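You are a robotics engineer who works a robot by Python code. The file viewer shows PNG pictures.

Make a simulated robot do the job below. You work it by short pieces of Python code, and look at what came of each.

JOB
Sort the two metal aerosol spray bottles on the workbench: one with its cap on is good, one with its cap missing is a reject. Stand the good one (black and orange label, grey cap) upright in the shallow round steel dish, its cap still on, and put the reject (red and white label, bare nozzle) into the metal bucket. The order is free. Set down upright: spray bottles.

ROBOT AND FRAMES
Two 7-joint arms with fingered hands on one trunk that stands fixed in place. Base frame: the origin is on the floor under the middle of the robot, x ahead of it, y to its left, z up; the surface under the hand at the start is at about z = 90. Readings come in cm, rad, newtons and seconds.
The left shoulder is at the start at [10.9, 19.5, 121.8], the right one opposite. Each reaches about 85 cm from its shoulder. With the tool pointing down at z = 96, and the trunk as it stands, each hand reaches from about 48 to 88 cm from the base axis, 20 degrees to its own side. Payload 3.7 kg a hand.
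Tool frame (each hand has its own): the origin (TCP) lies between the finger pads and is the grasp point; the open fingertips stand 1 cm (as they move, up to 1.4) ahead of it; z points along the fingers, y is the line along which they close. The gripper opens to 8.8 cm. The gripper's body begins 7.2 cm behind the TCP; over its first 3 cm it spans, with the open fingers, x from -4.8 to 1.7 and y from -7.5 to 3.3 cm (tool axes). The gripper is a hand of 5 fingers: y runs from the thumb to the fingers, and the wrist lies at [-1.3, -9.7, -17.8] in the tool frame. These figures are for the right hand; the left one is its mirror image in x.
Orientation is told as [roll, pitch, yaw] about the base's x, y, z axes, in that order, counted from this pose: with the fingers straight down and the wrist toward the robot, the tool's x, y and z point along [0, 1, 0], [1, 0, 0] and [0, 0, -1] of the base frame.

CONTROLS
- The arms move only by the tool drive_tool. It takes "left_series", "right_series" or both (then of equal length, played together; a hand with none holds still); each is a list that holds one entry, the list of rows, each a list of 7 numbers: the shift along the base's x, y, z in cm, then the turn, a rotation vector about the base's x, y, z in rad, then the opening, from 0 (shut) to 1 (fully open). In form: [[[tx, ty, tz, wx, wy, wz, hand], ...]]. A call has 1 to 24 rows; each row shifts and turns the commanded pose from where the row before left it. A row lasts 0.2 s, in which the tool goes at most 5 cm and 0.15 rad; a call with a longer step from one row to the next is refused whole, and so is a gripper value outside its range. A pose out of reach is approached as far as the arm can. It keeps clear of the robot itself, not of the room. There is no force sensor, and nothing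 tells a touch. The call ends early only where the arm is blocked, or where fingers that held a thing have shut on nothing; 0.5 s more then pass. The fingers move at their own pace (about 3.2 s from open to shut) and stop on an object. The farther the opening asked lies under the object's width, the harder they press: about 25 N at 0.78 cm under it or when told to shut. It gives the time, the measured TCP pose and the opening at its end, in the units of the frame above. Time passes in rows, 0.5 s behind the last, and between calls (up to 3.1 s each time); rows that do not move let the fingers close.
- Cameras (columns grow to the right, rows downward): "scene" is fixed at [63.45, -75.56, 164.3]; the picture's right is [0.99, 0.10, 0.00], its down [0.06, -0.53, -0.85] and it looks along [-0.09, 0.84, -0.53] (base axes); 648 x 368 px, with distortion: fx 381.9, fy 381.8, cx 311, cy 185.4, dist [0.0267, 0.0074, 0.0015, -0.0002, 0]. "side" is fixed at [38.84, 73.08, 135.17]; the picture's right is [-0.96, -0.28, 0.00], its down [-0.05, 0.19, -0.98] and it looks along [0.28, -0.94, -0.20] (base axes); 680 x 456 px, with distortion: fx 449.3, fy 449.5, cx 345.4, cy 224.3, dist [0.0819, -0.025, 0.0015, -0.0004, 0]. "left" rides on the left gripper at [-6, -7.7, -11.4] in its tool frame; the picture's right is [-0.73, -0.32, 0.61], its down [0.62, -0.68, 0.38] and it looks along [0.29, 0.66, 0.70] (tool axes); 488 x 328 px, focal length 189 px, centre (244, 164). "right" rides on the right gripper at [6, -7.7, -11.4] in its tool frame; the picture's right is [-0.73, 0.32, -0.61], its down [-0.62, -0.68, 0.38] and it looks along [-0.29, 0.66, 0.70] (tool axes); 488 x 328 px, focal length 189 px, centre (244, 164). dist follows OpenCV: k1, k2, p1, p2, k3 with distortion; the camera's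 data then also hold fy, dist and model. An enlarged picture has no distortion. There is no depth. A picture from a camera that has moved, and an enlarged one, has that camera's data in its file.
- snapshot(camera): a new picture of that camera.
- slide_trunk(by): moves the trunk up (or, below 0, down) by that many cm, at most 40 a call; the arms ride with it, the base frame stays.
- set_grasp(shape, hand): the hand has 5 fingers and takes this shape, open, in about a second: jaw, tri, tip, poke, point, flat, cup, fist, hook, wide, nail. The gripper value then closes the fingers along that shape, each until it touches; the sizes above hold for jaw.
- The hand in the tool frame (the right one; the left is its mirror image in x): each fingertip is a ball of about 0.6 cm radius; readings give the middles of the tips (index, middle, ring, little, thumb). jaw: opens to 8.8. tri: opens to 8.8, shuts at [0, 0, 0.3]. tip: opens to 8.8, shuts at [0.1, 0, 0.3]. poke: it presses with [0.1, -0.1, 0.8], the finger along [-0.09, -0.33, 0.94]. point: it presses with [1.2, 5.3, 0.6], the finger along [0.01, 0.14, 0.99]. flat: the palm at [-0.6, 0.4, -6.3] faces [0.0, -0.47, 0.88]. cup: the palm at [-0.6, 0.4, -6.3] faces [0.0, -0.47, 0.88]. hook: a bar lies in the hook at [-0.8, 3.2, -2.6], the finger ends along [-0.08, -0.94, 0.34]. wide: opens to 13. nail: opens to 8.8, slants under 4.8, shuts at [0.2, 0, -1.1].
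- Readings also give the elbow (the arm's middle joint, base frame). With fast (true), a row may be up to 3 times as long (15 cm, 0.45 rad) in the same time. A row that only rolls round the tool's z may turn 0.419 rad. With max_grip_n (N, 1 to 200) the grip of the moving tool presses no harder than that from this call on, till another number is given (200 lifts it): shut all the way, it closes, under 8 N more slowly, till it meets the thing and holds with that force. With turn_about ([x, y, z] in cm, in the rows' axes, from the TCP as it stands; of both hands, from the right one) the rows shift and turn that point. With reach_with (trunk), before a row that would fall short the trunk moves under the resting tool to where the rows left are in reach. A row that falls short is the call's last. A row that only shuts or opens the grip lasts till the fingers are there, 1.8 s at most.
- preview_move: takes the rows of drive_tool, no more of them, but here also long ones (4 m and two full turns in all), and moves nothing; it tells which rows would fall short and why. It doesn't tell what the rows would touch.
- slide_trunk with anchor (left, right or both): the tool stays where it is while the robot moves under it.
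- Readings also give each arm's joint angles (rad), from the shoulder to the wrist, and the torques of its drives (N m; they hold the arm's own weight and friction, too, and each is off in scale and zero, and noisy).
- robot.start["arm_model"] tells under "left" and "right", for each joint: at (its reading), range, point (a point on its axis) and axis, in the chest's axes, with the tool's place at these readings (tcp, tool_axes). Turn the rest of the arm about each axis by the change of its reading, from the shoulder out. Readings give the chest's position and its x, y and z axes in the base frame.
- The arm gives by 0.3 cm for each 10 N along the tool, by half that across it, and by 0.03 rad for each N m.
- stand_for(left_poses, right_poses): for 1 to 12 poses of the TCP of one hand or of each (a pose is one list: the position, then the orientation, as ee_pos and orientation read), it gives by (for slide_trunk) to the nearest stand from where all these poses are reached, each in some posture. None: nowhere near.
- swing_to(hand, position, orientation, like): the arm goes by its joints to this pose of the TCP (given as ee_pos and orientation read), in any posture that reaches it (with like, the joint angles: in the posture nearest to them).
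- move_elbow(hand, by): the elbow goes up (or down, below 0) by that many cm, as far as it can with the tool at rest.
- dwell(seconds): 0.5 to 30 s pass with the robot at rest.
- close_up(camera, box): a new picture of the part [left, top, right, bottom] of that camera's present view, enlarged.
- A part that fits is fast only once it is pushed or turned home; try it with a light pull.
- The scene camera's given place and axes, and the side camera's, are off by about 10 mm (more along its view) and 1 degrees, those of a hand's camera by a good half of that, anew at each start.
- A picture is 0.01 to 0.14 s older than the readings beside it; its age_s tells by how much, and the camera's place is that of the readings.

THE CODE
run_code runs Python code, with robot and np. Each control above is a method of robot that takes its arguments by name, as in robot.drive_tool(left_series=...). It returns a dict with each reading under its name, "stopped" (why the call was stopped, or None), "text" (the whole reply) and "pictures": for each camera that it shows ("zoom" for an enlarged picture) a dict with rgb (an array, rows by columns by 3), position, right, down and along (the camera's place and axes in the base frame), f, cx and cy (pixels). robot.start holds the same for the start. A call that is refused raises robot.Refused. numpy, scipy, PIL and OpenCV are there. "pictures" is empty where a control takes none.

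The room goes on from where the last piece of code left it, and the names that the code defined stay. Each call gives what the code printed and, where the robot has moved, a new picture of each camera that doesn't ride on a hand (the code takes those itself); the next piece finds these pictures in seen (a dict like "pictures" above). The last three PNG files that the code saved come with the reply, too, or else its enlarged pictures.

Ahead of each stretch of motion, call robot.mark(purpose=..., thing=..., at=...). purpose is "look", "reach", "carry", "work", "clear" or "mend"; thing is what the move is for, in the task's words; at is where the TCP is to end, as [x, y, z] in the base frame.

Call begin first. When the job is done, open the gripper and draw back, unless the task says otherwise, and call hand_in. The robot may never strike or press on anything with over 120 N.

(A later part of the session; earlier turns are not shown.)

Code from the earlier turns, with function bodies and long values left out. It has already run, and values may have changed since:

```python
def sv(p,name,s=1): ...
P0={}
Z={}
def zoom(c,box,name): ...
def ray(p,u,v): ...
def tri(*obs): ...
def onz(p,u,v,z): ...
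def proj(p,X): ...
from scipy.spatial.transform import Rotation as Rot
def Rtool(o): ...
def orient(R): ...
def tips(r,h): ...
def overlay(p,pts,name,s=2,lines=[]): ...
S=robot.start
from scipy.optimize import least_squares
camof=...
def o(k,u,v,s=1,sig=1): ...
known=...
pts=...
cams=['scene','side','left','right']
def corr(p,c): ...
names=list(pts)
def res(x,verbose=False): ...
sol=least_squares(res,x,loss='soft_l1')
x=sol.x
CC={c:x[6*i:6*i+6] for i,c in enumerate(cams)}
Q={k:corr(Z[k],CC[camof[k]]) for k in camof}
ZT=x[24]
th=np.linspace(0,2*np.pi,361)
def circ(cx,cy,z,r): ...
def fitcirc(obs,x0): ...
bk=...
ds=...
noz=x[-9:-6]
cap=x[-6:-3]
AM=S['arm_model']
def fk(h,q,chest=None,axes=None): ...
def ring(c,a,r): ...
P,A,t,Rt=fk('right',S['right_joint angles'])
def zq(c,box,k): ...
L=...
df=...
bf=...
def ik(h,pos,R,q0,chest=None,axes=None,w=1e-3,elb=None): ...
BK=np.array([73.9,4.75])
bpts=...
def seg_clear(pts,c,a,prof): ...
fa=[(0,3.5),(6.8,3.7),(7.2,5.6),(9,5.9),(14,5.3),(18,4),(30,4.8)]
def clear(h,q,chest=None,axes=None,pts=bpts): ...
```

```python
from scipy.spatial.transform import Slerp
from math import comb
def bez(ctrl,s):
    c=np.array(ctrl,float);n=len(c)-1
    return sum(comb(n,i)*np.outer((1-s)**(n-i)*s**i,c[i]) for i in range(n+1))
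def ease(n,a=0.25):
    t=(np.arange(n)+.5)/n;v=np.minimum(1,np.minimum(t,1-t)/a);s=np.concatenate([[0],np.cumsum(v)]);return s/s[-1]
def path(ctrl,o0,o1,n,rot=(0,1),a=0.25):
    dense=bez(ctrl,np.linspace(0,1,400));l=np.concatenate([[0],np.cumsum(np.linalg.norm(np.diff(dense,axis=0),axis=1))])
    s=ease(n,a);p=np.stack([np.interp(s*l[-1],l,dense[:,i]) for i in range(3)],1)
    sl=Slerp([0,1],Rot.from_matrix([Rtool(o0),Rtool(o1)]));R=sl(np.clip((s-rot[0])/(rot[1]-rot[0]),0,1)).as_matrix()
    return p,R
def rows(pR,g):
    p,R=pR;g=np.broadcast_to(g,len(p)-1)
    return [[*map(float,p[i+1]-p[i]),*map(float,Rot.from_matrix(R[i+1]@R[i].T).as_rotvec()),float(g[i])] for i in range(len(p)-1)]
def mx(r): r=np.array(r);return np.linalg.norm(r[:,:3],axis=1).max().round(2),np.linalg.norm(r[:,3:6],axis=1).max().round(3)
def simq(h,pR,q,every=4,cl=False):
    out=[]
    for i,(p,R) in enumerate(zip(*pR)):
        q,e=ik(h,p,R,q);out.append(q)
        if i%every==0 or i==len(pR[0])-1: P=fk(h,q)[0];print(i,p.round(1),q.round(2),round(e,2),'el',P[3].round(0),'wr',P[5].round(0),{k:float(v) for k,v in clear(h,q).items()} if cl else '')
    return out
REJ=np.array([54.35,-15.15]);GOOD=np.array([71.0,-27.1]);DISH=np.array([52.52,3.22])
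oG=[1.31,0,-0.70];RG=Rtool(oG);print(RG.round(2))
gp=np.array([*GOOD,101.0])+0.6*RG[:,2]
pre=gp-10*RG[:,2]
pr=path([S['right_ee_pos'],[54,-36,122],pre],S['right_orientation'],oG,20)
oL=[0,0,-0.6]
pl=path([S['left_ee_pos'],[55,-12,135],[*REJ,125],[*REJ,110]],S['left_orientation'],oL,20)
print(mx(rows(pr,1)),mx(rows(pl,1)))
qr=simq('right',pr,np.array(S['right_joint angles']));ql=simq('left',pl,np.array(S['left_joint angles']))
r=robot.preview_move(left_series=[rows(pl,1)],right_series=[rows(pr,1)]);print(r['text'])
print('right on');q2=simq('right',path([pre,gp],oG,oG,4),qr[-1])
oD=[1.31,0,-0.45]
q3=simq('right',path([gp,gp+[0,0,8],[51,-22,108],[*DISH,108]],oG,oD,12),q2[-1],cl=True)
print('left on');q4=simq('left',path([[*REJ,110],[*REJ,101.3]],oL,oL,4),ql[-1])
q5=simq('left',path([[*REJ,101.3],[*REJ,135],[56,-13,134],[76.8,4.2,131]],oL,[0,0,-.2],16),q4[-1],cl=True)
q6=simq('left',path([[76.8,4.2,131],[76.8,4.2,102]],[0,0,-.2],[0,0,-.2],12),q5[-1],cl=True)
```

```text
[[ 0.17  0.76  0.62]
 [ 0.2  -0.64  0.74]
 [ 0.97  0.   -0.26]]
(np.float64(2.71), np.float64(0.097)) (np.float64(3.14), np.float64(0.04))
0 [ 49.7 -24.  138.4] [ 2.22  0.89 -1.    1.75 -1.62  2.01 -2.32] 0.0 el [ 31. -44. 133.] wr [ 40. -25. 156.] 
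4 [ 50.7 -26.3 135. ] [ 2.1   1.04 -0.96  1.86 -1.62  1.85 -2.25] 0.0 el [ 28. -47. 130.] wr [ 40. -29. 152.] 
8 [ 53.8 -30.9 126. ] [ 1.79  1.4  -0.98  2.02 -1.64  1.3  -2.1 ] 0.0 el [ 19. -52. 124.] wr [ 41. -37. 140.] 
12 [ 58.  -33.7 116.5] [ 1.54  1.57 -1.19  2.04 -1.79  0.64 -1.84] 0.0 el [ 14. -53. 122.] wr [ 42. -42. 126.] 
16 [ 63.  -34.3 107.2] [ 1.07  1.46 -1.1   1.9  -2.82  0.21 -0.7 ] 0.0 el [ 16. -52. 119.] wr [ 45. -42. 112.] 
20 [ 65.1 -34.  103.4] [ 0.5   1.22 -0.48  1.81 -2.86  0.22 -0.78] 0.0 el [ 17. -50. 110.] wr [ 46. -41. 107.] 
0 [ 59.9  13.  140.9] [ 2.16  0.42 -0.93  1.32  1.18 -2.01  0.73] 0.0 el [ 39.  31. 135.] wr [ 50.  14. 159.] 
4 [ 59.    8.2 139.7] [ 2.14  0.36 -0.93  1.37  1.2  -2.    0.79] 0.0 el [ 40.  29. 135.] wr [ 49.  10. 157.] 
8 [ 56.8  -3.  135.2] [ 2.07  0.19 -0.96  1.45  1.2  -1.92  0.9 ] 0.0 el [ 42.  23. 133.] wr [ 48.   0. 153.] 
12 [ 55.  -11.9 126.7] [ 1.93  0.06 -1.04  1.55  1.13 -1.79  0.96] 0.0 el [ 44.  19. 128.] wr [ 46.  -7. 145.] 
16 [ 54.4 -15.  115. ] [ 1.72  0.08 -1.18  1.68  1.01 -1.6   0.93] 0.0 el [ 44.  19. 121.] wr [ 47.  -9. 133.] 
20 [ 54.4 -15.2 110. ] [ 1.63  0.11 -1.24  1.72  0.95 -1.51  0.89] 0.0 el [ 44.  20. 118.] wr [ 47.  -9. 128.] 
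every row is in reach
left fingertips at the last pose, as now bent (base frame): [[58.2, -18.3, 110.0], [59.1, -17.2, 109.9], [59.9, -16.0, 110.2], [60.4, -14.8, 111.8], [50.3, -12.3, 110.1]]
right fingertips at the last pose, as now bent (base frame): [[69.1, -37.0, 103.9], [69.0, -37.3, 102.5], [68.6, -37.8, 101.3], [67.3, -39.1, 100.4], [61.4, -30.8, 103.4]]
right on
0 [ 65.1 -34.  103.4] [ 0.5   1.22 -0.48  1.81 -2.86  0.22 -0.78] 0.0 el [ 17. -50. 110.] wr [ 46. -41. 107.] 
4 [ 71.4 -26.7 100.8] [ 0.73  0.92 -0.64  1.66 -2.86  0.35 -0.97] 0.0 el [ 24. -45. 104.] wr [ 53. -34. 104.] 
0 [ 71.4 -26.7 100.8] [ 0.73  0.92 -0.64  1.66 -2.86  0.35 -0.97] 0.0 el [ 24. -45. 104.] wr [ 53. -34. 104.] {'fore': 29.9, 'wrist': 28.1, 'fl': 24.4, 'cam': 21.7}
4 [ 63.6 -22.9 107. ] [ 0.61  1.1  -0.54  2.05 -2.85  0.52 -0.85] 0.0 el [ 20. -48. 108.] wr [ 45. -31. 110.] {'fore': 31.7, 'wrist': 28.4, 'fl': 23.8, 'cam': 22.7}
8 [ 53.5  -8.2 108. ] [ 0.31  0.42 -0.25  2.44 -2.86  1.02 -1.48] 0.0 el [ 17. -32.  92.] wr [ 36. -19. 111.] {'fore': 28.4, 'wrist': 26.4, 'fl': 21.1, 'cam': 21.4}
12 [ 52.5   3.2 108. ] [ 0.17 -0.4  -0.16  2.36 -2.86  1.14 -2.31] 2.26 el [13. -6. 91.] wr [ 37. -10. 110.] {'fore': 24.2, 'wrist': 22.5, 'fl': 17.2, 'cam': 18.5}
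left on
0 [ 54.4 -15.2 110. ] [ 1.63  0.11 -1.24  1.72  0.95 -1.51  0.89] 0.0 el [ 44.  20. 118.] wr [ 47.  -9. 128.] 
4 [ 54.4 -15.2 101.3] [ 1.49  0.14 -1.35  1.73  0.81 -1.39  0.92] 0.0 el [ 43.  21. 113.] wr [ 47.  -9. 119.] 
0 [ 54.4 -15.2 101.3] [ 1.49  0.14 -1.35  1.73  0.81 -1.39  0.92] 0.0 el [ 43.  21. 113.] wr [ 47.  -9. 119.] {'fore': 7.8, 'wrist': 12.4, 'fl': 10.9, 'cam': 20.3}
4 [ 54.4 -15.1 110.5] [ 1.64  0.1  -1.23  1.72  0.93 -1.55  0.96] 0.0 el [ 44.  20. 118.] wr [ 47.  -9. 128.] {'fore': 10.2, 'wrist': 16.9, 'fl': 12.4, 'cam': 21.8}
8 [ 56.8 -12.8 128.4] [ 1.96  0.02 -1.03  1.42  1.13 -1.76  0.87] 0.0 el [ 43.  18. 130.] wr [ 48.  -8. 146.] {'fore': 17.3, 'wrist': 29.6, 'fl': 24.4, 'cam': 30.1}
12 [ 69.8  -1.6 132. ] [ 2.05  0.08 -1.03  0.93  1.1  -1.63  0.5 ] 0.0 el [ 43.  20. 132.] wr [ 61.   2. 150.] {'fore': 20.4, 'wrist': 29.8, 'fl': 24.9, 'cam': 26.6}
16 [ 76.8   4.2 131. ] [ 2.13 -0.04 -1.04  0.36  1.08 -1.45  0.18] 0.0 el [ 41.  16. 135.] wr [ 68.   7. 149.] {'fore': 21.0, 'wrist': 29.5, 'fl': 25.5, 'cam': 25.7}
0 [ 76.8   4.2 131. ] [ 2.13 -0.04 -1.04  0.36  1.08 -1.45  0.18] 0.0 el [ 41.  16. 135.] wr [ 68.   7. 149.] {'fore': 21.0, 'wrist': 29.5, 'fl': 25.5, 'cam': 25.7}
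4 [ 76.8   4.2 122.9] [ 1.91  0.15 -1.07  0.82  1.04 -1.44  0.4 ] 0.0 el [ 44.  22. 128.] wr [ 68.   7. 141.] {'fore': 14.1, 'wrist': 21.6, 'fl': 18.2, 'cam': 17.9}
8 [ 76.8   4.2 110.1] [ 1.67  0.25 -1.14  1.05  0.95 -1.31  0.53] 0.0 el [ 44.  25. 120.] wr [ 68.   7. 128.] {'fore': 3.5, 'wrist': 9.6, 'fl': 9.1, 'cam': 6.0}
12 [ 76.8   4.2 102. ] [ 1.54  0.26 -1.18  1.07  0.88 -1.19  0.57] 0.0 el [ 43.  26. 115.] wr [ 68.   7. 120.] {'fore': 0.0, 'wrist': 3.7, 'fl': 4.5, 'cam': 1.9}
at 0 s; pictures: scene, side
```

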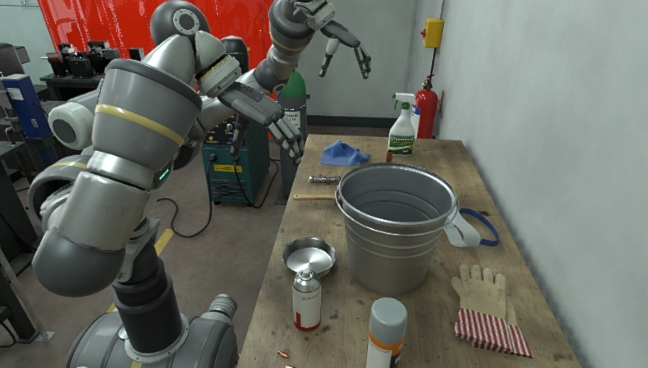

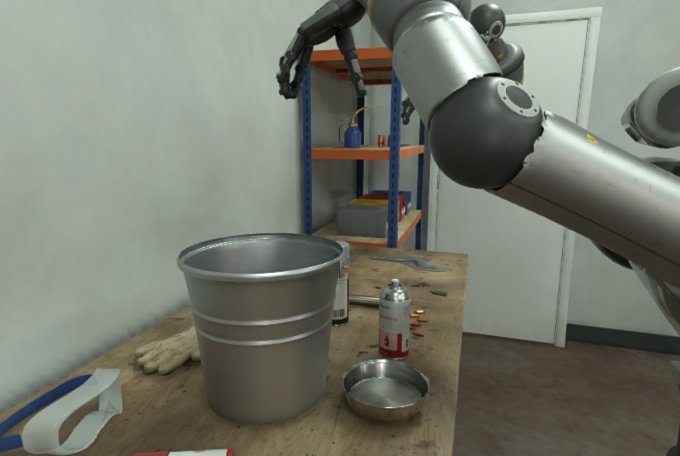

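```python
import io,contextlib
def quiet(*a,**k):
    with contextlib.redirect_stdout(io.StringIO()): return simq(*a,**k)
for roll,y1,y2 in [(1.31,-0.3,0.3),(1.2,-0.35,0.2),(1.2,-0.15,0.3),(1.1,-0.4,0.15),(1.1,-0.25,0.25)]:
    oG=[roll,0,y1];oD=[roll,0,y2];RG=Rtool(oG)
    gp=np.array([*GOOD,101.0])+0.6*RG[:,2];pre=gp-9*RG[:,2]
    print('==',roll,y1,y2)
    pr=path([S['right_ee_pos'],[58,-38,122],pre],S['right_orientation'],oG,12)
    qr=simq('right',pr,np.array(S['right_joint angles']),every=9)
    q2=quiet('right',path([pre,gp],oG,oG,3),qr[-1])
    p3=path([gp,gp+[0,0,8],[51,-22,108],[*DISH,107.5]],oG,oD,8)
    q3=simq('right',p3,q2[-1],every=4)
    q4=simq('right',path([[*DISH,107.5],[*DISH,102.3]],oD,oD,2),q3[-1],every=9)
    rr=rows(pr,1)+rows(path([pre,gp],oG,oG,1),1)+rows(p3,1)+[[0,0,-5.2,0,0,0,1]]
    print(robot.preview_move(right_series=[rr])['text'])
```

```text
== 1.31 -0.3 0.3
0 [ 49.7 -24.  138.4] [ 2.22  0.89 -1.    1.75 -1.62  2.01 -2.32] 0.0 el [ 31. -44. 133.] wr [ 40. -25. 156.] 
9 [ 65.1 -35.4 109.3] [ 1.18  1.32 -1.01  1.52 -0.84  0.55 -2.85] 0.0 el [ 21. -51. 117.] wr [ 51. -49. 116.] 
12 [ 68.6 -34.9 103.2] [ 0.8   1.03 -0.56  1.3  -0.81  0.6  -3.  ] 0.0 el [ 23. -47. 108.] wr [ 54. -49. 107.] 
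0 [ 71.2 -26.5 100.8] [ 0.89  0.93 -0.72  1.37 -0.95  0.42 -2.89] 0.0 el [ 26. -45. 106.] wr [ 57. -40. 104.] 
4 [ 57.1 -16.4 107.8] [ 0.85  1.2  -0.8   1.95 -0.97  0.35 -2.67] 0.0 el [ 21. -50. 112.] wr [ 47. -34. 111.] 
8 [ 52.5   3.2 107.5] [ 1.15  0.83 -1.15  2.02 -1.58  0.35 -2.12] 0.0 el [ 31. -42. 108.] wr [ 48. -16. 111.] 
0 [ 52.5   3.2 107.5] [ 1.15  0.83 -1.15  2.02 -1.58  0.35 -2.12] 0.0 el [ 31. -42. 108.] wr [ 48. -16. 111.] 
2 [ 52.5   3.2 102.3] [ 1.02  0.8  -1.14  1.95 -1.47  0.32 -2.36] 0.0 el [ 30. -41. 106.] wr [ 48. -16. 106.] 
every row is in reach
right fingertips at the last pose, as now bent (base frame): [[57.1, 5.0, 102.8], [57.3, 4.7, 101.4], [57.5, 4.1, 100.1], [57.8, 2.3, 99.3], [47.7, 1.8, 102.3]]
== 1.2 -0.35 0.2
0 [ 49.7 -24.  138.4] [ 2.22  0.89 -1.    1.75 -1.62  2.01 -2.32] 0.0 el [ 31. -44. 133.] wr [ 40. -25. 156.] 
9 [ 64.9 -35.2 110.1] [ 1.29  1.35 -1.09  1.6  -1.09  0.53 -2.61] 0.0 el [ 20. -51. 118.] wr [ 51. -47. 118.] 
12 [ 68.3 -34.5 104. ] [ 1.01  1.18 -0.91  1.43 -0.78  0.42 -2.92] 0.0 el [ 23. -49. 113.] wr [ 53. -47. 109.] 
0 [ 71.2 -26.6 100.8] [ 1.14  1.05 -1.13  1.44 -0.94  0.23 -2.76] 0.0 el [ 27. -47. 112.] wr [ 56. -39. 106.] 
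4 [ 57.2 -16.4 107.7] [ 1.35  1.31 -1.37  2.03 -1.28  0.18 -2.3 ] 0.0 el [ 22. -51. 118.] wr [ 46. -33. 113.] 
8 [ 52.5   3.2 107.5] [ 1.21  0.85 -1.2   2.11 -2.1   0.43 -1.61] 0.0 el [ 32. -42. 110.] wr [ 46. -15. 113.] 
0 [ 52.5   3.2 107.5] [ 1.21  0.85 -1.2   2.11 -2.1   0.43 -1.61] 0.0 el [ 32. -42. 110.] wr [ 46. -15. 113.] 
2 [ 52.5   3.2 102.3] [ 1.13  0.83 -1.25  2.05 -2.15  0.33 -1.67] 0.0 el [ 31. -42. 108.] wr [ 46. -15. 108.] 
every row is in reach
right fingertips at the last pose, as now bent (base frame): [[57.3, 4.5, 102.8], [57.4, 4.1, 101.4], [57.6, 3.4, 100.2], [57.8, 1.4, 99.6], [47.6, 2.3, 102.3]]
== 1.2 -0.15 0.3
0 [ 49.7 -24.  138.4] [ 2.22  0.89 -1.    1.75 -1.62  2.01 -2.32] 0.0 el [ 31. -44. 133.] wr [ 40. -25. 156.] 
9 [ 66.  -35.4 110. ] [ 1.25  1.22 -0.96  1.38 -0.94  0.79 -2.89] 0.0 el [ 23. -50. 117.] wr [ 54. -50. 118.] 
12 [ 69.8 -34.8 104. ] [ 0.95  0.92 -0.5   1.12 -1.03  0.91 -3.  ] 0.0 el [ 27. -45. 108.] wr [ 58. -50. 109.] 
0 [ 71.1 -26.5 100.8] [ 0.92  0.84 -0.59  1.25 -1.13  0.71 -2.9 ] 0.0 el [ 28. -43. 106.] wr [ 59. -42. 106.] 
4 [ 57.1 -16.4 107.7] [ 0.79  1.13 -0.63  1.92 -1.19  0.57 -2.55] 0.0 el [ 22. -49. 110.] wr [ 49. -34. 113.] 
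8 [ 52.5   3.2 107.5] [ 0.99  0.74 -0.89  2.04 -1.78  0.62 -2.06] 0.0 el [ 31. -40. 105.] wr [ 48. -16. 113.] 
0 [ 52.5   3.2 107.5] [ 0.99  0.74 -0.89  2.04 -1.78  0.62 -2.06] 0.0 el [ 31. -40. 105.] wr [ 48. -16. 113.] 
2 [ 52.5   3.2 102.3] [ 0.91  0.73 -0.93  1.98 -1.75  0.54 -2.21] 0.0 el [ 29. -40. 103.] wr [ 48. -16. 108.] 
every row is in reach
right fingertips at the last pose, as now bent (base frame): [[57.1, 5.0, 102.8], [57.3, 4.6, 101.4], [57.5, 3.9, 100.2], [57.9, 1.9, 99.6], [47.7, 1.8, 102.3]]
== 1.1 -0.4 0.15
0 [ 49.7 -24.  138.4] [ 2.22  0.89 -1.    1.75 -1.62  2.01 -2.32] 0.0 el [ 31. -44. 133.] wr [ 40. -25. 156.] 
9 [ 64.7 -34.8 110.7] [ 1.36  1.36 -1.14  1.67 -1.35  0.55 -2.37] 0.0 el [ 20. -51. 119.] wr [ 50. -46. 120.] 
12 [ 68.1 -34.  104.8] [ 1.16  1.24 -1.08  1.53 -1.11  0.34 -2.56] 0.0 el [ 22. -50. 115.] wr [ 53. -45. 112.] 
0 [ 71.2 -26.6 100.7] [ 1.28  1.08 -1.3   1.51 -1.53  0.19 -2.14] 0.0 el [ 27. -47. 114.] wr [ 56. -38. 108.] 
4 [ 57.2 -16.5 107.7] [ 1.28  1.3  -1.24  2.09 -1.83  0.31 -1.79] 0.0 el [ 21. -51. 117.] wr [ 46. -32. 115.] 
8 [ 52.5   3.2 107.5] [ 1.24  0.84 -1.19  2.15 -2.24  0.57 -1.48] 0.0 el [ 32. -42. 110.] wr [ 45. -14. 114.] 
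0 [ 52.5   3.2 107.5] [ 1.24  0.84 -1.19  2.15 -2.24  0.57 -1.48] 0.0 el [ 32. -42. 110.] wr [ 45. -14. 114.] 
2 [ 52.5   3.2 102.3] [ 1.13  0.82 -1.23  2.1  -2.34  0.48 -1.51] 0.0 el [ 31. -42. 108.] wr [ 45. -14. 109.] 
every row is in reach
right fingertips at the last pose, as now bent (base frame): [[57.3, 4.3, 102.7], [57.5, 3.8, 101.4], [57.6, 2.9, 100.3], [57.7, 0.9, 99.9], [47.6, 2.5, 102.3]]
== 1.1 -0.25 0.25
0 [ 49.7 -24.  138.4] [ 2.22  0.89 -1.    1.75 -1.62  2.01 -2.32] 0.0 el [ 31. -44. 133.] wr [ 40. -25. 156.] 
9 [ 65.5 -35.1 110.6] [ 1.32  1.29 -1.05  1.52 -1.13  0.69 -2.67] 0.0 el [ 22. -51. 118.] wr [ 53. -48. 120.] 
12 [ 69.1 -34.4 104.8] [ 1.13  1.14 -0.95  1.33 -0.9   0.6  -2.9 ] 0.0 el [ 25. -49. 113.] wr [ 56. -48. 112.] 
0 [ 71.1 -26.6 100.7] [ 1.16  1.02 -1.08  1.38 -1.04  0.41 -2.77] 0.0 el [ 28. -46. 112.] wr [ 58. -40. 108.] 
4 [ 57.1 -16.4 107.7] [ 1.26  1.28 -1.19  2.   -1.3   0.36 -2.36] 0.0 el [ 22. -50. 117.] wr [ 47. -33. 115.] 
8 [ 52.5   3.2 107.5] [ 1.28  0.84 -1.22  2.09 -1.97  0.51 -1.75] 0.0 el [ 33. -42. 111.] wr [ 47. -15. 114.] 
0 [ 52.5   3.2 107.5] [ 1.28  0.84 -1.22  2.09 -1.97  0.51 -1.75] 0.0 el [ 33. -42. 111.] wr [ 47. -15. 114.] 
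2 [ 52.5   3.2 102.3] [ 1.19  0.83 -1.26  2.04 -2.03  0.42 -1.81] 0.0 el [ 32. -42. 109.] wr [ 47. -15. 109.] 
every row is in reach
right fingertips at the last pose, as now bent (base frame): [[57.2, 4.8, 102.7], [57.4, 4.3, 101.4], [57.6, 3.4, 100.3], [57.9, 1.4, 99.9], [47.7, 2.0, 102.3]]
at 0 s; pictures: scene, side
```

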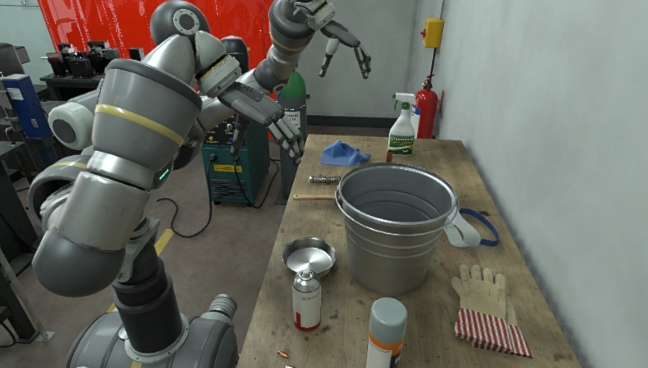

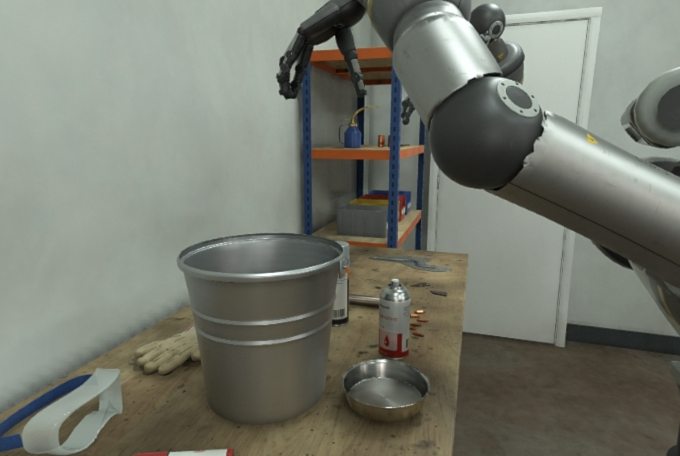

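```python
oG=[1.15,0,-0.3];oD=[1.15,0,0.25];RG=Rtool(oG)
hz=RG[:,2].copy();hz[2]=0;hz/=np.linalg.norm(hz)
gp=np.array([*GOOD,100.8])+0.5*hz;pre=gp-8.5*RG[:,2]
oL=[0,0,-0.55]
pr=path([S['right_ee_pos'],[58,-40,122],pre],S['right_orientation'],oG,18)
pl=path([S['left_ee_pos'],[55,-12,135],[*REJ,125],[*REJ,109]],S['left_orientation'],oL,18)
print(mx(rows(pr,1)),mx(rows(pl,1)))
def show(r):
    global last
    last=r
    print('t',r['time_s'],'stopped',r['stopped'],'chest',r['chest position'])
    for h in ['left','right']:
        print(h,r[h+'_ee_pos'],r[h+'_orientation'],'gap',r[h+'_finger_gap'],'q',r[h+'_joint angles'],'el',r[h+'_elbow'],'\n  tq',r[h+'_joint torques'],'\n  tips',np.array(r[h+'_fingertips']).tolist())
robot.mark(purpose='reach',thing='reject spray bottle (left hand) and good spray bottle (right hand)',at=[*REJ,101.3])
show(robot.drive_tool(left_series=[rows(pl,1)],right_series=[rows(pr,1)]))
print(quiet('left',pl,np.array(S['left_joint angles']))[-1].round(2),quiet('right',pr,np.array(S['right_joint angles']))[-1].round(2))
def handq(h,p,r):
    Rn=Rtool(r[h+'_orientation'])@Rtool(S[h+'_orientation']).T;c=CC[h]
    return corr(p,np.concatenate([Rn@c[:3],Rn@c[3:]]))
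def hs(h,box=None):
    r=robot.snapshot(camera=h) if box is None else robot.close_up(camera=h,box=box)
    return handq(h,r['pictures'][h if box is None else 'zoom'],last)
CANS=[circ(*REJ,ZT,3.25),circ(*REJ,102.6,3.25),circ(*REJ,106.1,.8),circ(*GOOD,ZT,3.25),circ(*GOOD,104.5,3.25),circ(*GOOD,109.7,3.1)]
overlay(hs('left'),tips(last,'left'),'l.png',3,CANS);overlay(hs('right'),tips(last,'right'),'r.png',3,CANS)
overlay(zq('side',[330,200,470,370],'s1'),tips(last,'left'),'s.png',2,CANS)
```

```text
(np.float64(3.12), np.float64(0.087)) (np.float64(3.54), np.float64(0.041))
t 4.1 stopped None chest [8.81, 0.12, 122.2]
left [54.48, -15.08, 109.21] [0.004, 0.001, -0.55] gap 8.77 q [1.854, 0.154, -1.51, 1.724, 1.101, -1.307, 1.086] el [43.86, 21.51, 124.8] 
  tq [14.32, 0.55, 8.46, -1.72, -0.41, 0.07, -0.09] 
  tips [[-0.49, 4.87, 0.18], [0.91, 5.12, 0.27], [2.36, 4.97, -0.03], [3.63, 4.81, -1.58], [0.0, -4.99, 0.15]]
right [68.73, -34.17, 104.32] [1.152, -0.001, -0.298] gap 8.78 q [1.098, 1.164, -0.976, 1.388, -0.817, 0.489, -2.913] el [23.64, -49.08, 113.41] 
  tq [11.96, 9.45, 8.73, 2.17, 0.3, -0.2, 0.11] 
  tips [[0.48, 4.84, 0.2], [-0.91, 4.94, 0.37], [-2.3, 5.05, -0.06], [-3.63, 4.8, -1.54], [0.02, -4.98, 0.12]]
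[ 1.62  0.11 -1.26  1.73  0.92 -1.52  0.96] [ 1.09  1.16 -0.96  1.38 -0.84  0.49 -2.9 ]
at 4 s; pictures: scene, side, l.png, r.png, s.png
```

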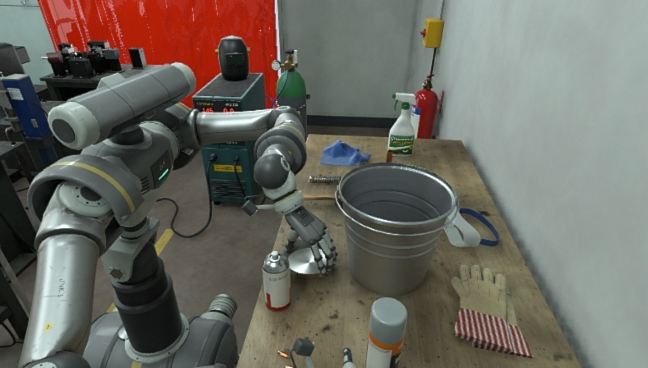

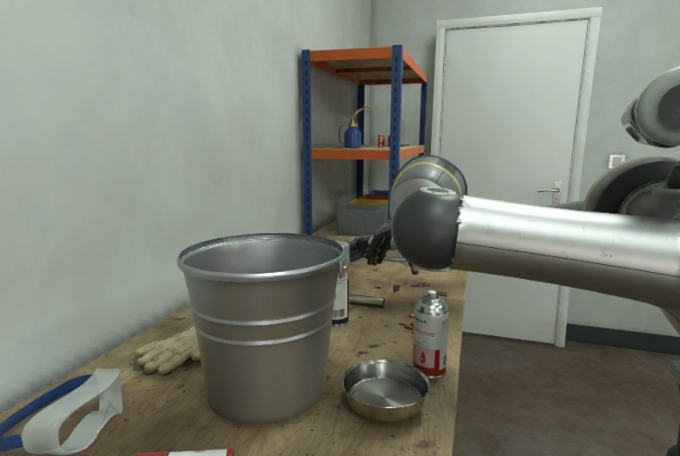

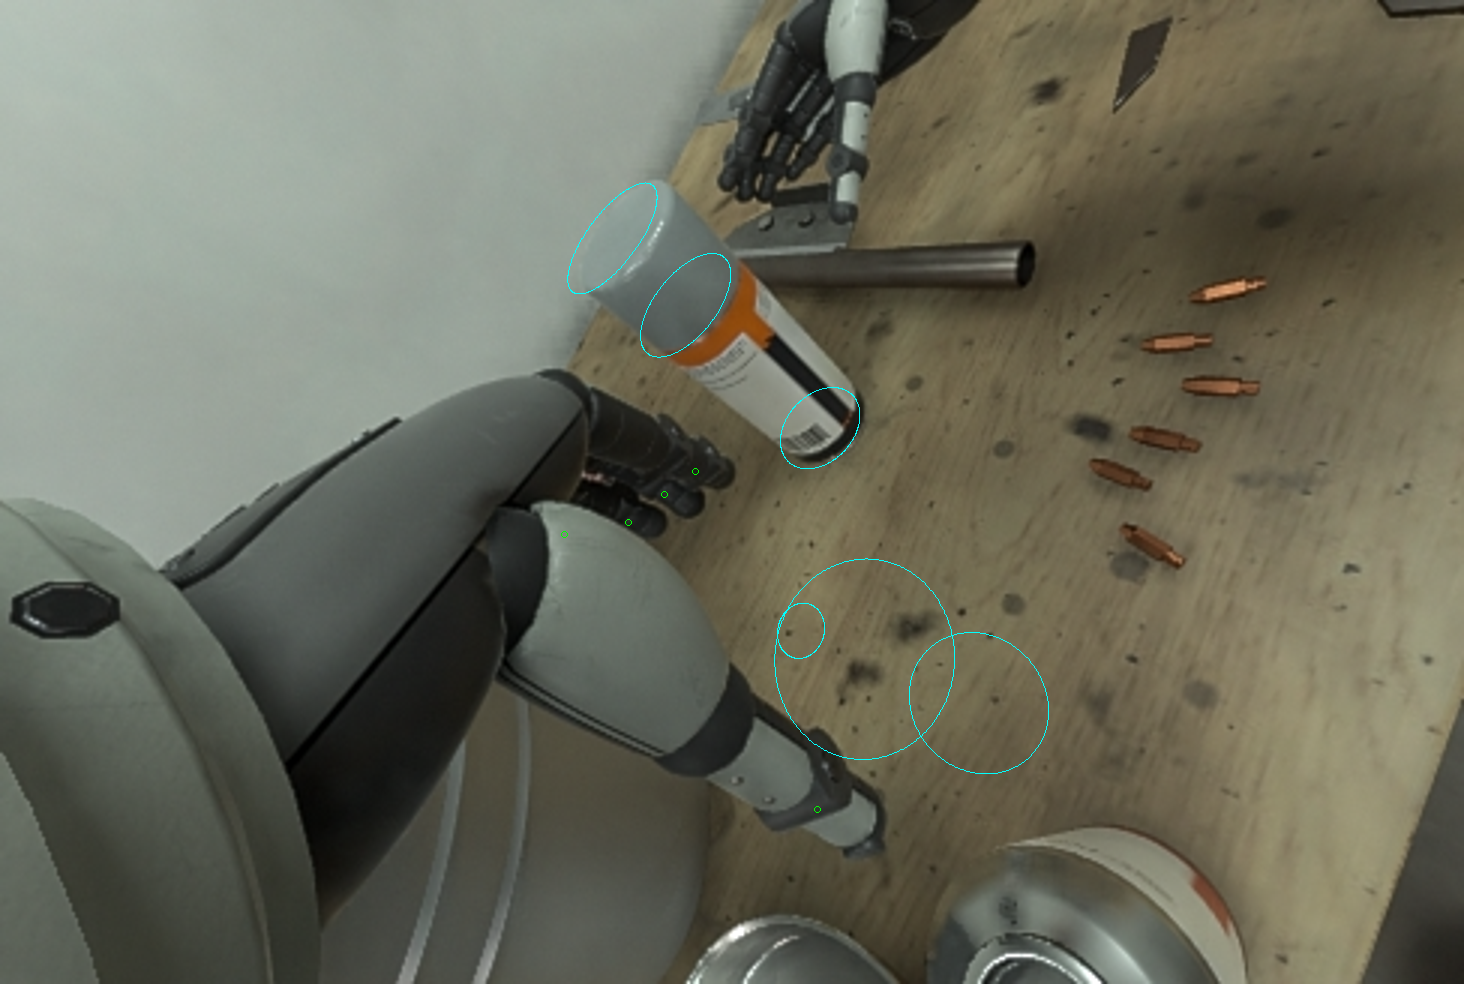

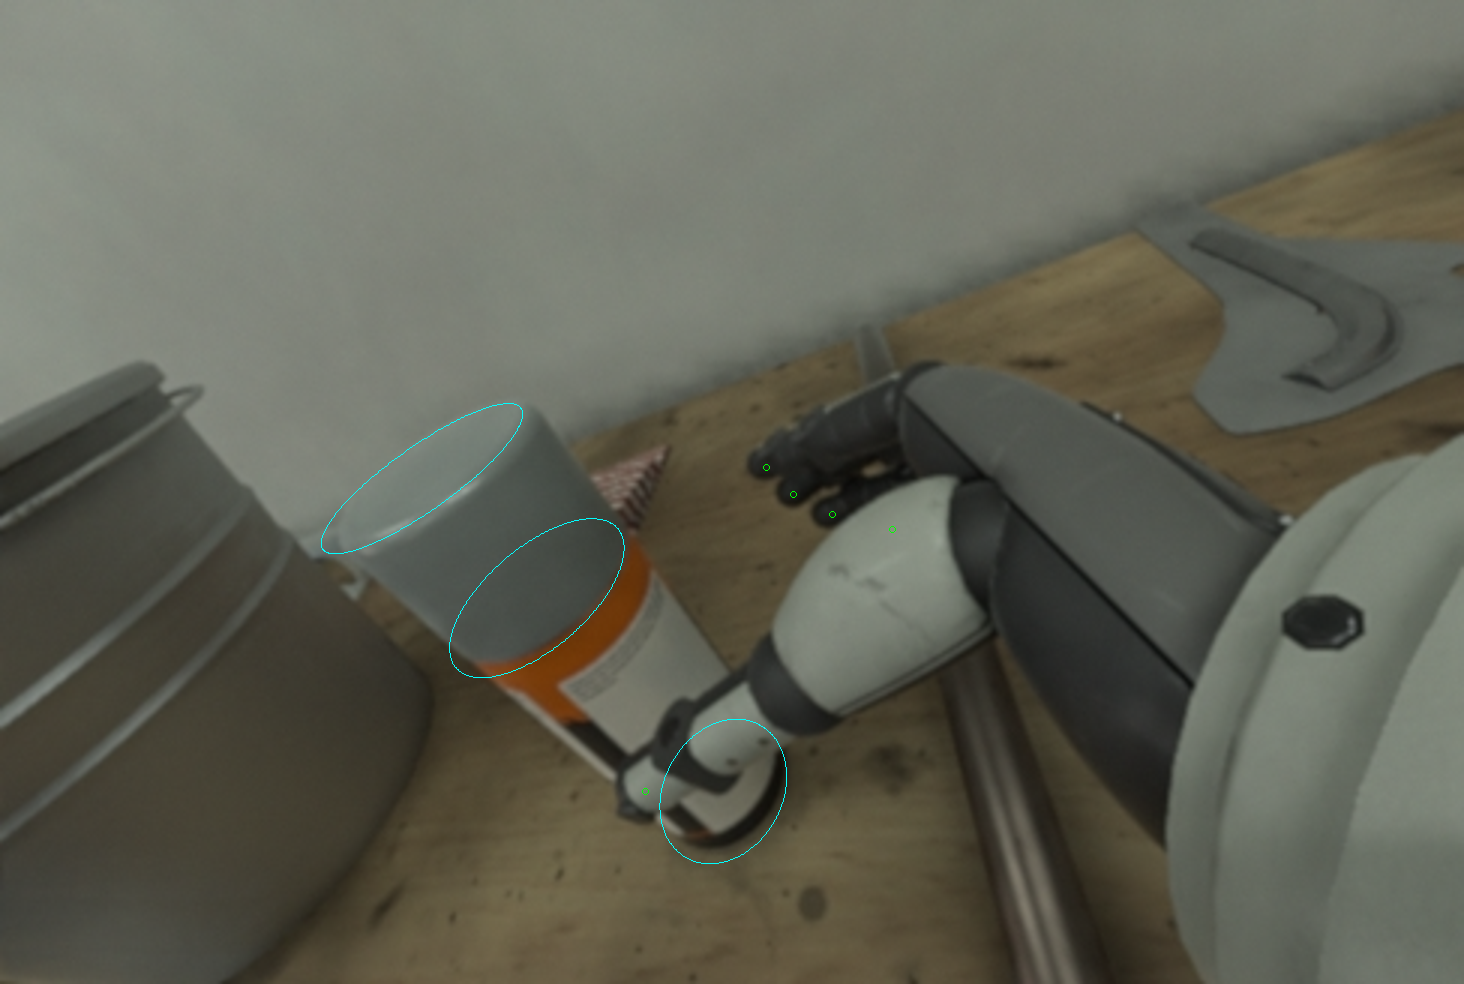

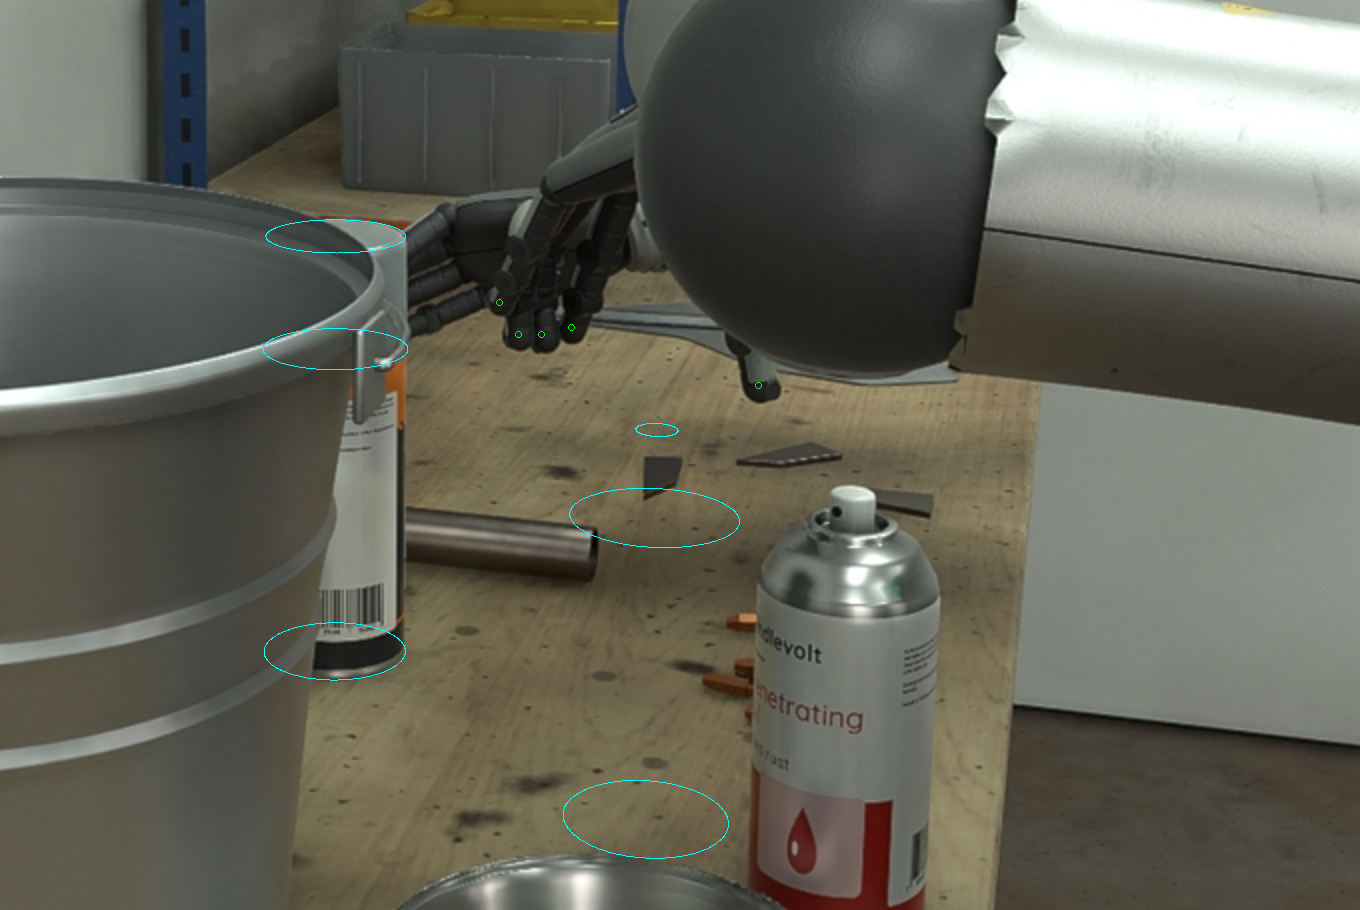

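```python
R1=last
Z['L1']=robot.snapshot(camera='left')['pictures']['left'];Z['R1']=robot.snapshot(camera='right')['pictures']['right']
ST=[circ(*bk[0]),circ(*ds[0])]
overlay(zq('scene',[235,220,355,320],'t1'),tips(last,'left'),'t1.png',2,ST)
overlay(zq('side',[335,280,475,425],'t2'),[],'t2.png',2,ST)
```

```text
at 4 s; pictures: t1.png, t2.png
```

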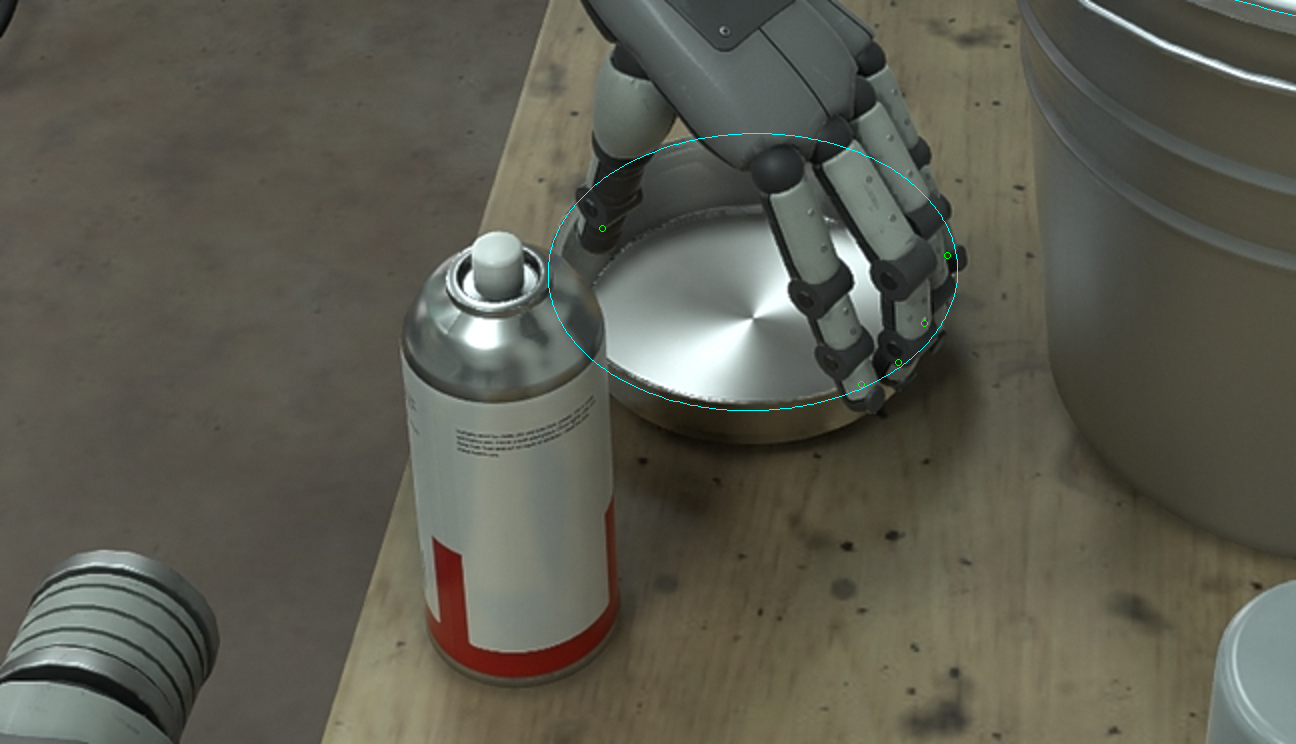

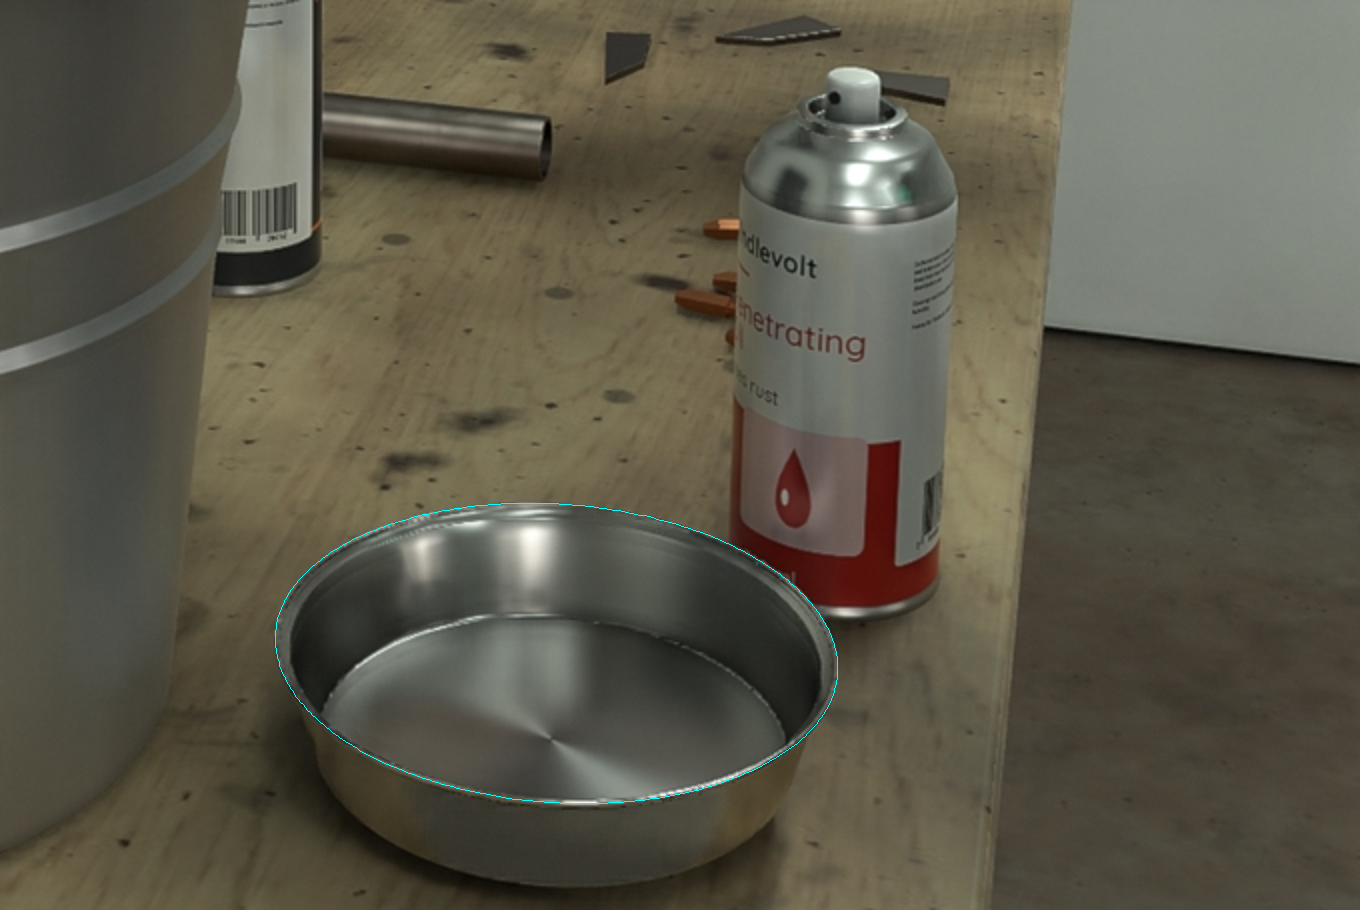

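```python
T1=np.vstack([tips(R1,'left'),tips(R1,'right')])
camof.update(L1='left',R1='right',s1='side',t1='scene',t2='side')
Rn={k:np.eye(3) for k in camof}
Rn['L1']=Rtool(R1['left_orientation'])@Rtool(S['left_orientation']).T;Rn['R1']=Rtool(R1['right_orientation'])@Rtool(S['right_orientation']).T
known+=[(T1[0],o('L1',719,470,3,1)),(T1[1],o('L1',687,500,3,1.5)),(T1[2],o('L1',650,519,3,1)),(T1[4],o('L1',852,817,3,2)),(T1[9],o('L1',843,207,3,1)),(T1[5],o('L1',729,181,3,1)),
(T1[0],o('s1',574,329,2,1.5)),(T1[1],o('s1',543,338,2,1.5)),(T1[2],o('s1',519,336,2,1.5)),(T1[4],o('s1',762,386,2,1.5)),(T1[4],o('t1',602,233,2,1.5))]
for n,ob in dict(A=[o('L1',1200,693,3,.6)],B=[o('L1',1128,566,3,.6)],C=[o('L1',1013,604,3,.6),o('t2',619,396,2)],G=[o('L1',914,383,3,.6),o('R1',812,903,3,.6),o('t2',396,239,2)],cu=[o('L1',1153,545,3,.6)],H=[o('L1',1274,217,3,.6)],dish=[o('t1',752,318,2),o('t2',552,738,2)],cap=[o('L1',620,234,3,1.5),o('R1',432,472,3,2)]).items(): pts[n][1].extend(ob)
def mkQ(C): return {k:corr(Z[k],np.concatenate([Rn[k]@C[camof[k]][:3],Rn[k]@C[camof[k]][3:]])) for k in camof}
def res(x,verbose=False):
    C={c:x[6*i:6*i+6] for i,c in enumerate(cams)};r=[];Q=mkQ(C)
    for c in cams:
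        s=1 if c in('scene','side') else .6
        r+=list(C[c][:3]/(0.9*s))+list(C[c][3:]/(0.015*s))
    r.append((x[24]-90)/2)
    for X,(k,u,v,s) in known:
        e=(proj(Q[k],X)[0]-[u,v]);r+=list(e/s)
        if verbose: print('tip',k,e.round(1),end=';')
    for i,n in enumerate(names):
        X=x[25+3*i:28+3*i]
        if pts[n][0] is not None: r.append((X[2]-x[24]-pts[n][0])/.07)
        es=[]
        for k,u,v,s in pts[n][1]:
            e=(proj(Q[k],X)[0]-[u,v]);r+=list(e/s);es.append(e.round(1).tolist())
        if verbose: print(n,X.round(2),es)
    return np.array(r)
sol=least_squares(res,x,loss='soft_l1');x=sol.x;res(x,True)
CC={c:x[6*i:6*i+6] for i,c in enumerate(cams)};Q.update(mkQ(CC));ZT=x[24];print({c:CC[c].round(3) for c in CC},ZT)
nz=tri((Q['t1'],248.3,124.8),(Q['t2'],426.3,37.8));print(nz)
REJ=nz[0][:2];GOOD=x[-6:-4].copy();DISH=x[-3:-1].copy()
bk=fitcirc([('d',181,100),('d',305,41),('d',457,128),('d',400,63),('d',220,58),('e',148,90),('e',514,75),('f',177,125),('f',290,24),('f',389,100),('f',270,207)],[73,3,114,14]);print(bk)
bf=fitcirc([('f',246,160),('f',255,130),('f',275,115),('f',300,111),('f',330,117),('f',352,135),('f',255,187)],[73.9,4.8,91,10.4]);print(bf)
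CANS=[circ(*REJ,ZT,3.2),circ(*REJ,ZT+12.5,3.2),circ(*REJ,ZT+16,.8),circ(*GOOD,ZT,3.25),circ(*GOOD,ZT+14.4,3.25),circ(*GOOD,ZT+19.6,3.1)]
overlay(Q['t1'],[],'t1.png',2,CANS);overlay(Q['L1'],T1,'l.png',3,CANS);overlay(Q['R1'],T1[5:],'r.png',3,CANS)
```

```text
tip g [-0.3  0.3];tip g [-0.6 -0.4];tip h [ 0.7 -1.1];tip h [-0.4  5.4];tip h [ 0.7 -1.1];tip i [ 2.5 -0.5];tip i [-1.5  0.7];tip i [-2. -0.];tip i [2.3 0. ];tip i [-1.3  3.4];tip i [-0.  -3.1];tip l [0.7 1.1];tip l [-0.7  0.5];tip l [-0.2 -0. ];tip l [ 3.4 -7.1];tip L1 [-0.6  0.3];tip L1 [-0.7 -1.8];tip L1 [-0.5  1.1];tip L1 [ 0.3 -1.3];tip L1 [ 0.5 -0.2];tip L1 [ 0.5 -0.3];tip s1 [-0.8  0.2];tip s1 [ 0.1 -0.7];tip s1 [0.5 0.3];tip s1 [-1.1  0.1];tip t1 [-1.  -1.7];A [ 47.17 -19.43  90.15] [[0.2, 0.0], [-0.1, -0.1], [-0.0, -0.1], [0.3, 0.0]]
B [ 51.08 -23.62  90.16] [[0.0, 0.0], [-1.0, 0.0], [-0.1, 0.4], [0.2, 0.1]]
C [ 54.94 -20.03  90.16] [[0.5, 0.1], [-0.4, 0.4], [0.0, 0.0], [-0.2, -0.2]]
D [ 60.79 -13.19  90.15] [[1.1, -0.2], [-0.5, 0.3], [1.2, 0.8]]
F [67.02 -7.96 90.16] [[0.9, 0.8], [-0.4, 0.2]]
G [ 65.9  -31.33  90.11] [[-0.2, -0.4], [0.1, 0.3], [-0.0, 0.1], [-0.1, 0.2], [-0.3, -0.2]]
H [ 51.14 -42.69  90.14] [[0.3, -0.3], [0.2, 0.0], [-0.1, 0.3]]
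sh1 [ 57.1  -58.82  90.35] [[0.2, 0.0], [0.1, -0.3]]
sh2 [ 46.04 -53.13  90.34] [[0.1, -0.1], [-0.0, -0.1]]
cu [ 50.54 -24.8   90.53] [[-1.2, -0.2], [0.3, 0.2], [0.3, -0.4], [-0.5, -0.2]]
h1 [ 62.44 -92.13  90.27] [[-0.1, 0.6], [0.2, 0.1]]
h2 [ 56.24 -91.06  90.26] [[0.2, 0.4], [0.2, -0.1]]
noz [ 54.43 -15.09 106.15] [[0.8, -0.2], [0.8, 0.2], [0.2, -0.2]]
cap [ 71.04 -27.07 109.82] [[-0.2, 0.7], [-0.2, -0.2], [0.3, 0.1], [-0.9, -1.5]]
dish [52.61  3.33 91.35] [[-1.2, -0.1], [0.0, 2.1], [-0.1, -0.4], [-0.0, -0.7], [0.3, 0.2], [0.4, -0.3]]
{'scene': array([-0.344, -0.13 ,  0.557,  0.015,  0.009,  0.015]), 'side': array([ 0.703, -0.032,  0.057, -0.003,  0.004, -0.001]), 'left': array([ 0.422,  0.654,  0.333, -0.004,  0.004, -0.003]), 'right': array([-0.561,  0.159,  0.316, -0.01 , -0.001,  0.006])} 90.14900801232413
(array([ 46.55, -10.35, 106.06]), [0.01, 0.01])
(array([ 73.92,   4.87, 115.66,  13.93]), array([ 0.2,  0.6,  0.9,  0.7, -2.9, -0.6,  1. , -0.7,  0.1, -3.4,  0.6]))
(array([79.94,  3.88, 72.32, 13.56]), array([-1.3,  0.3,  0.7, -0.5, -0. ,  0. ,  0.4]))
at 4 s; pictures: t1.png, l.png, r.png
```

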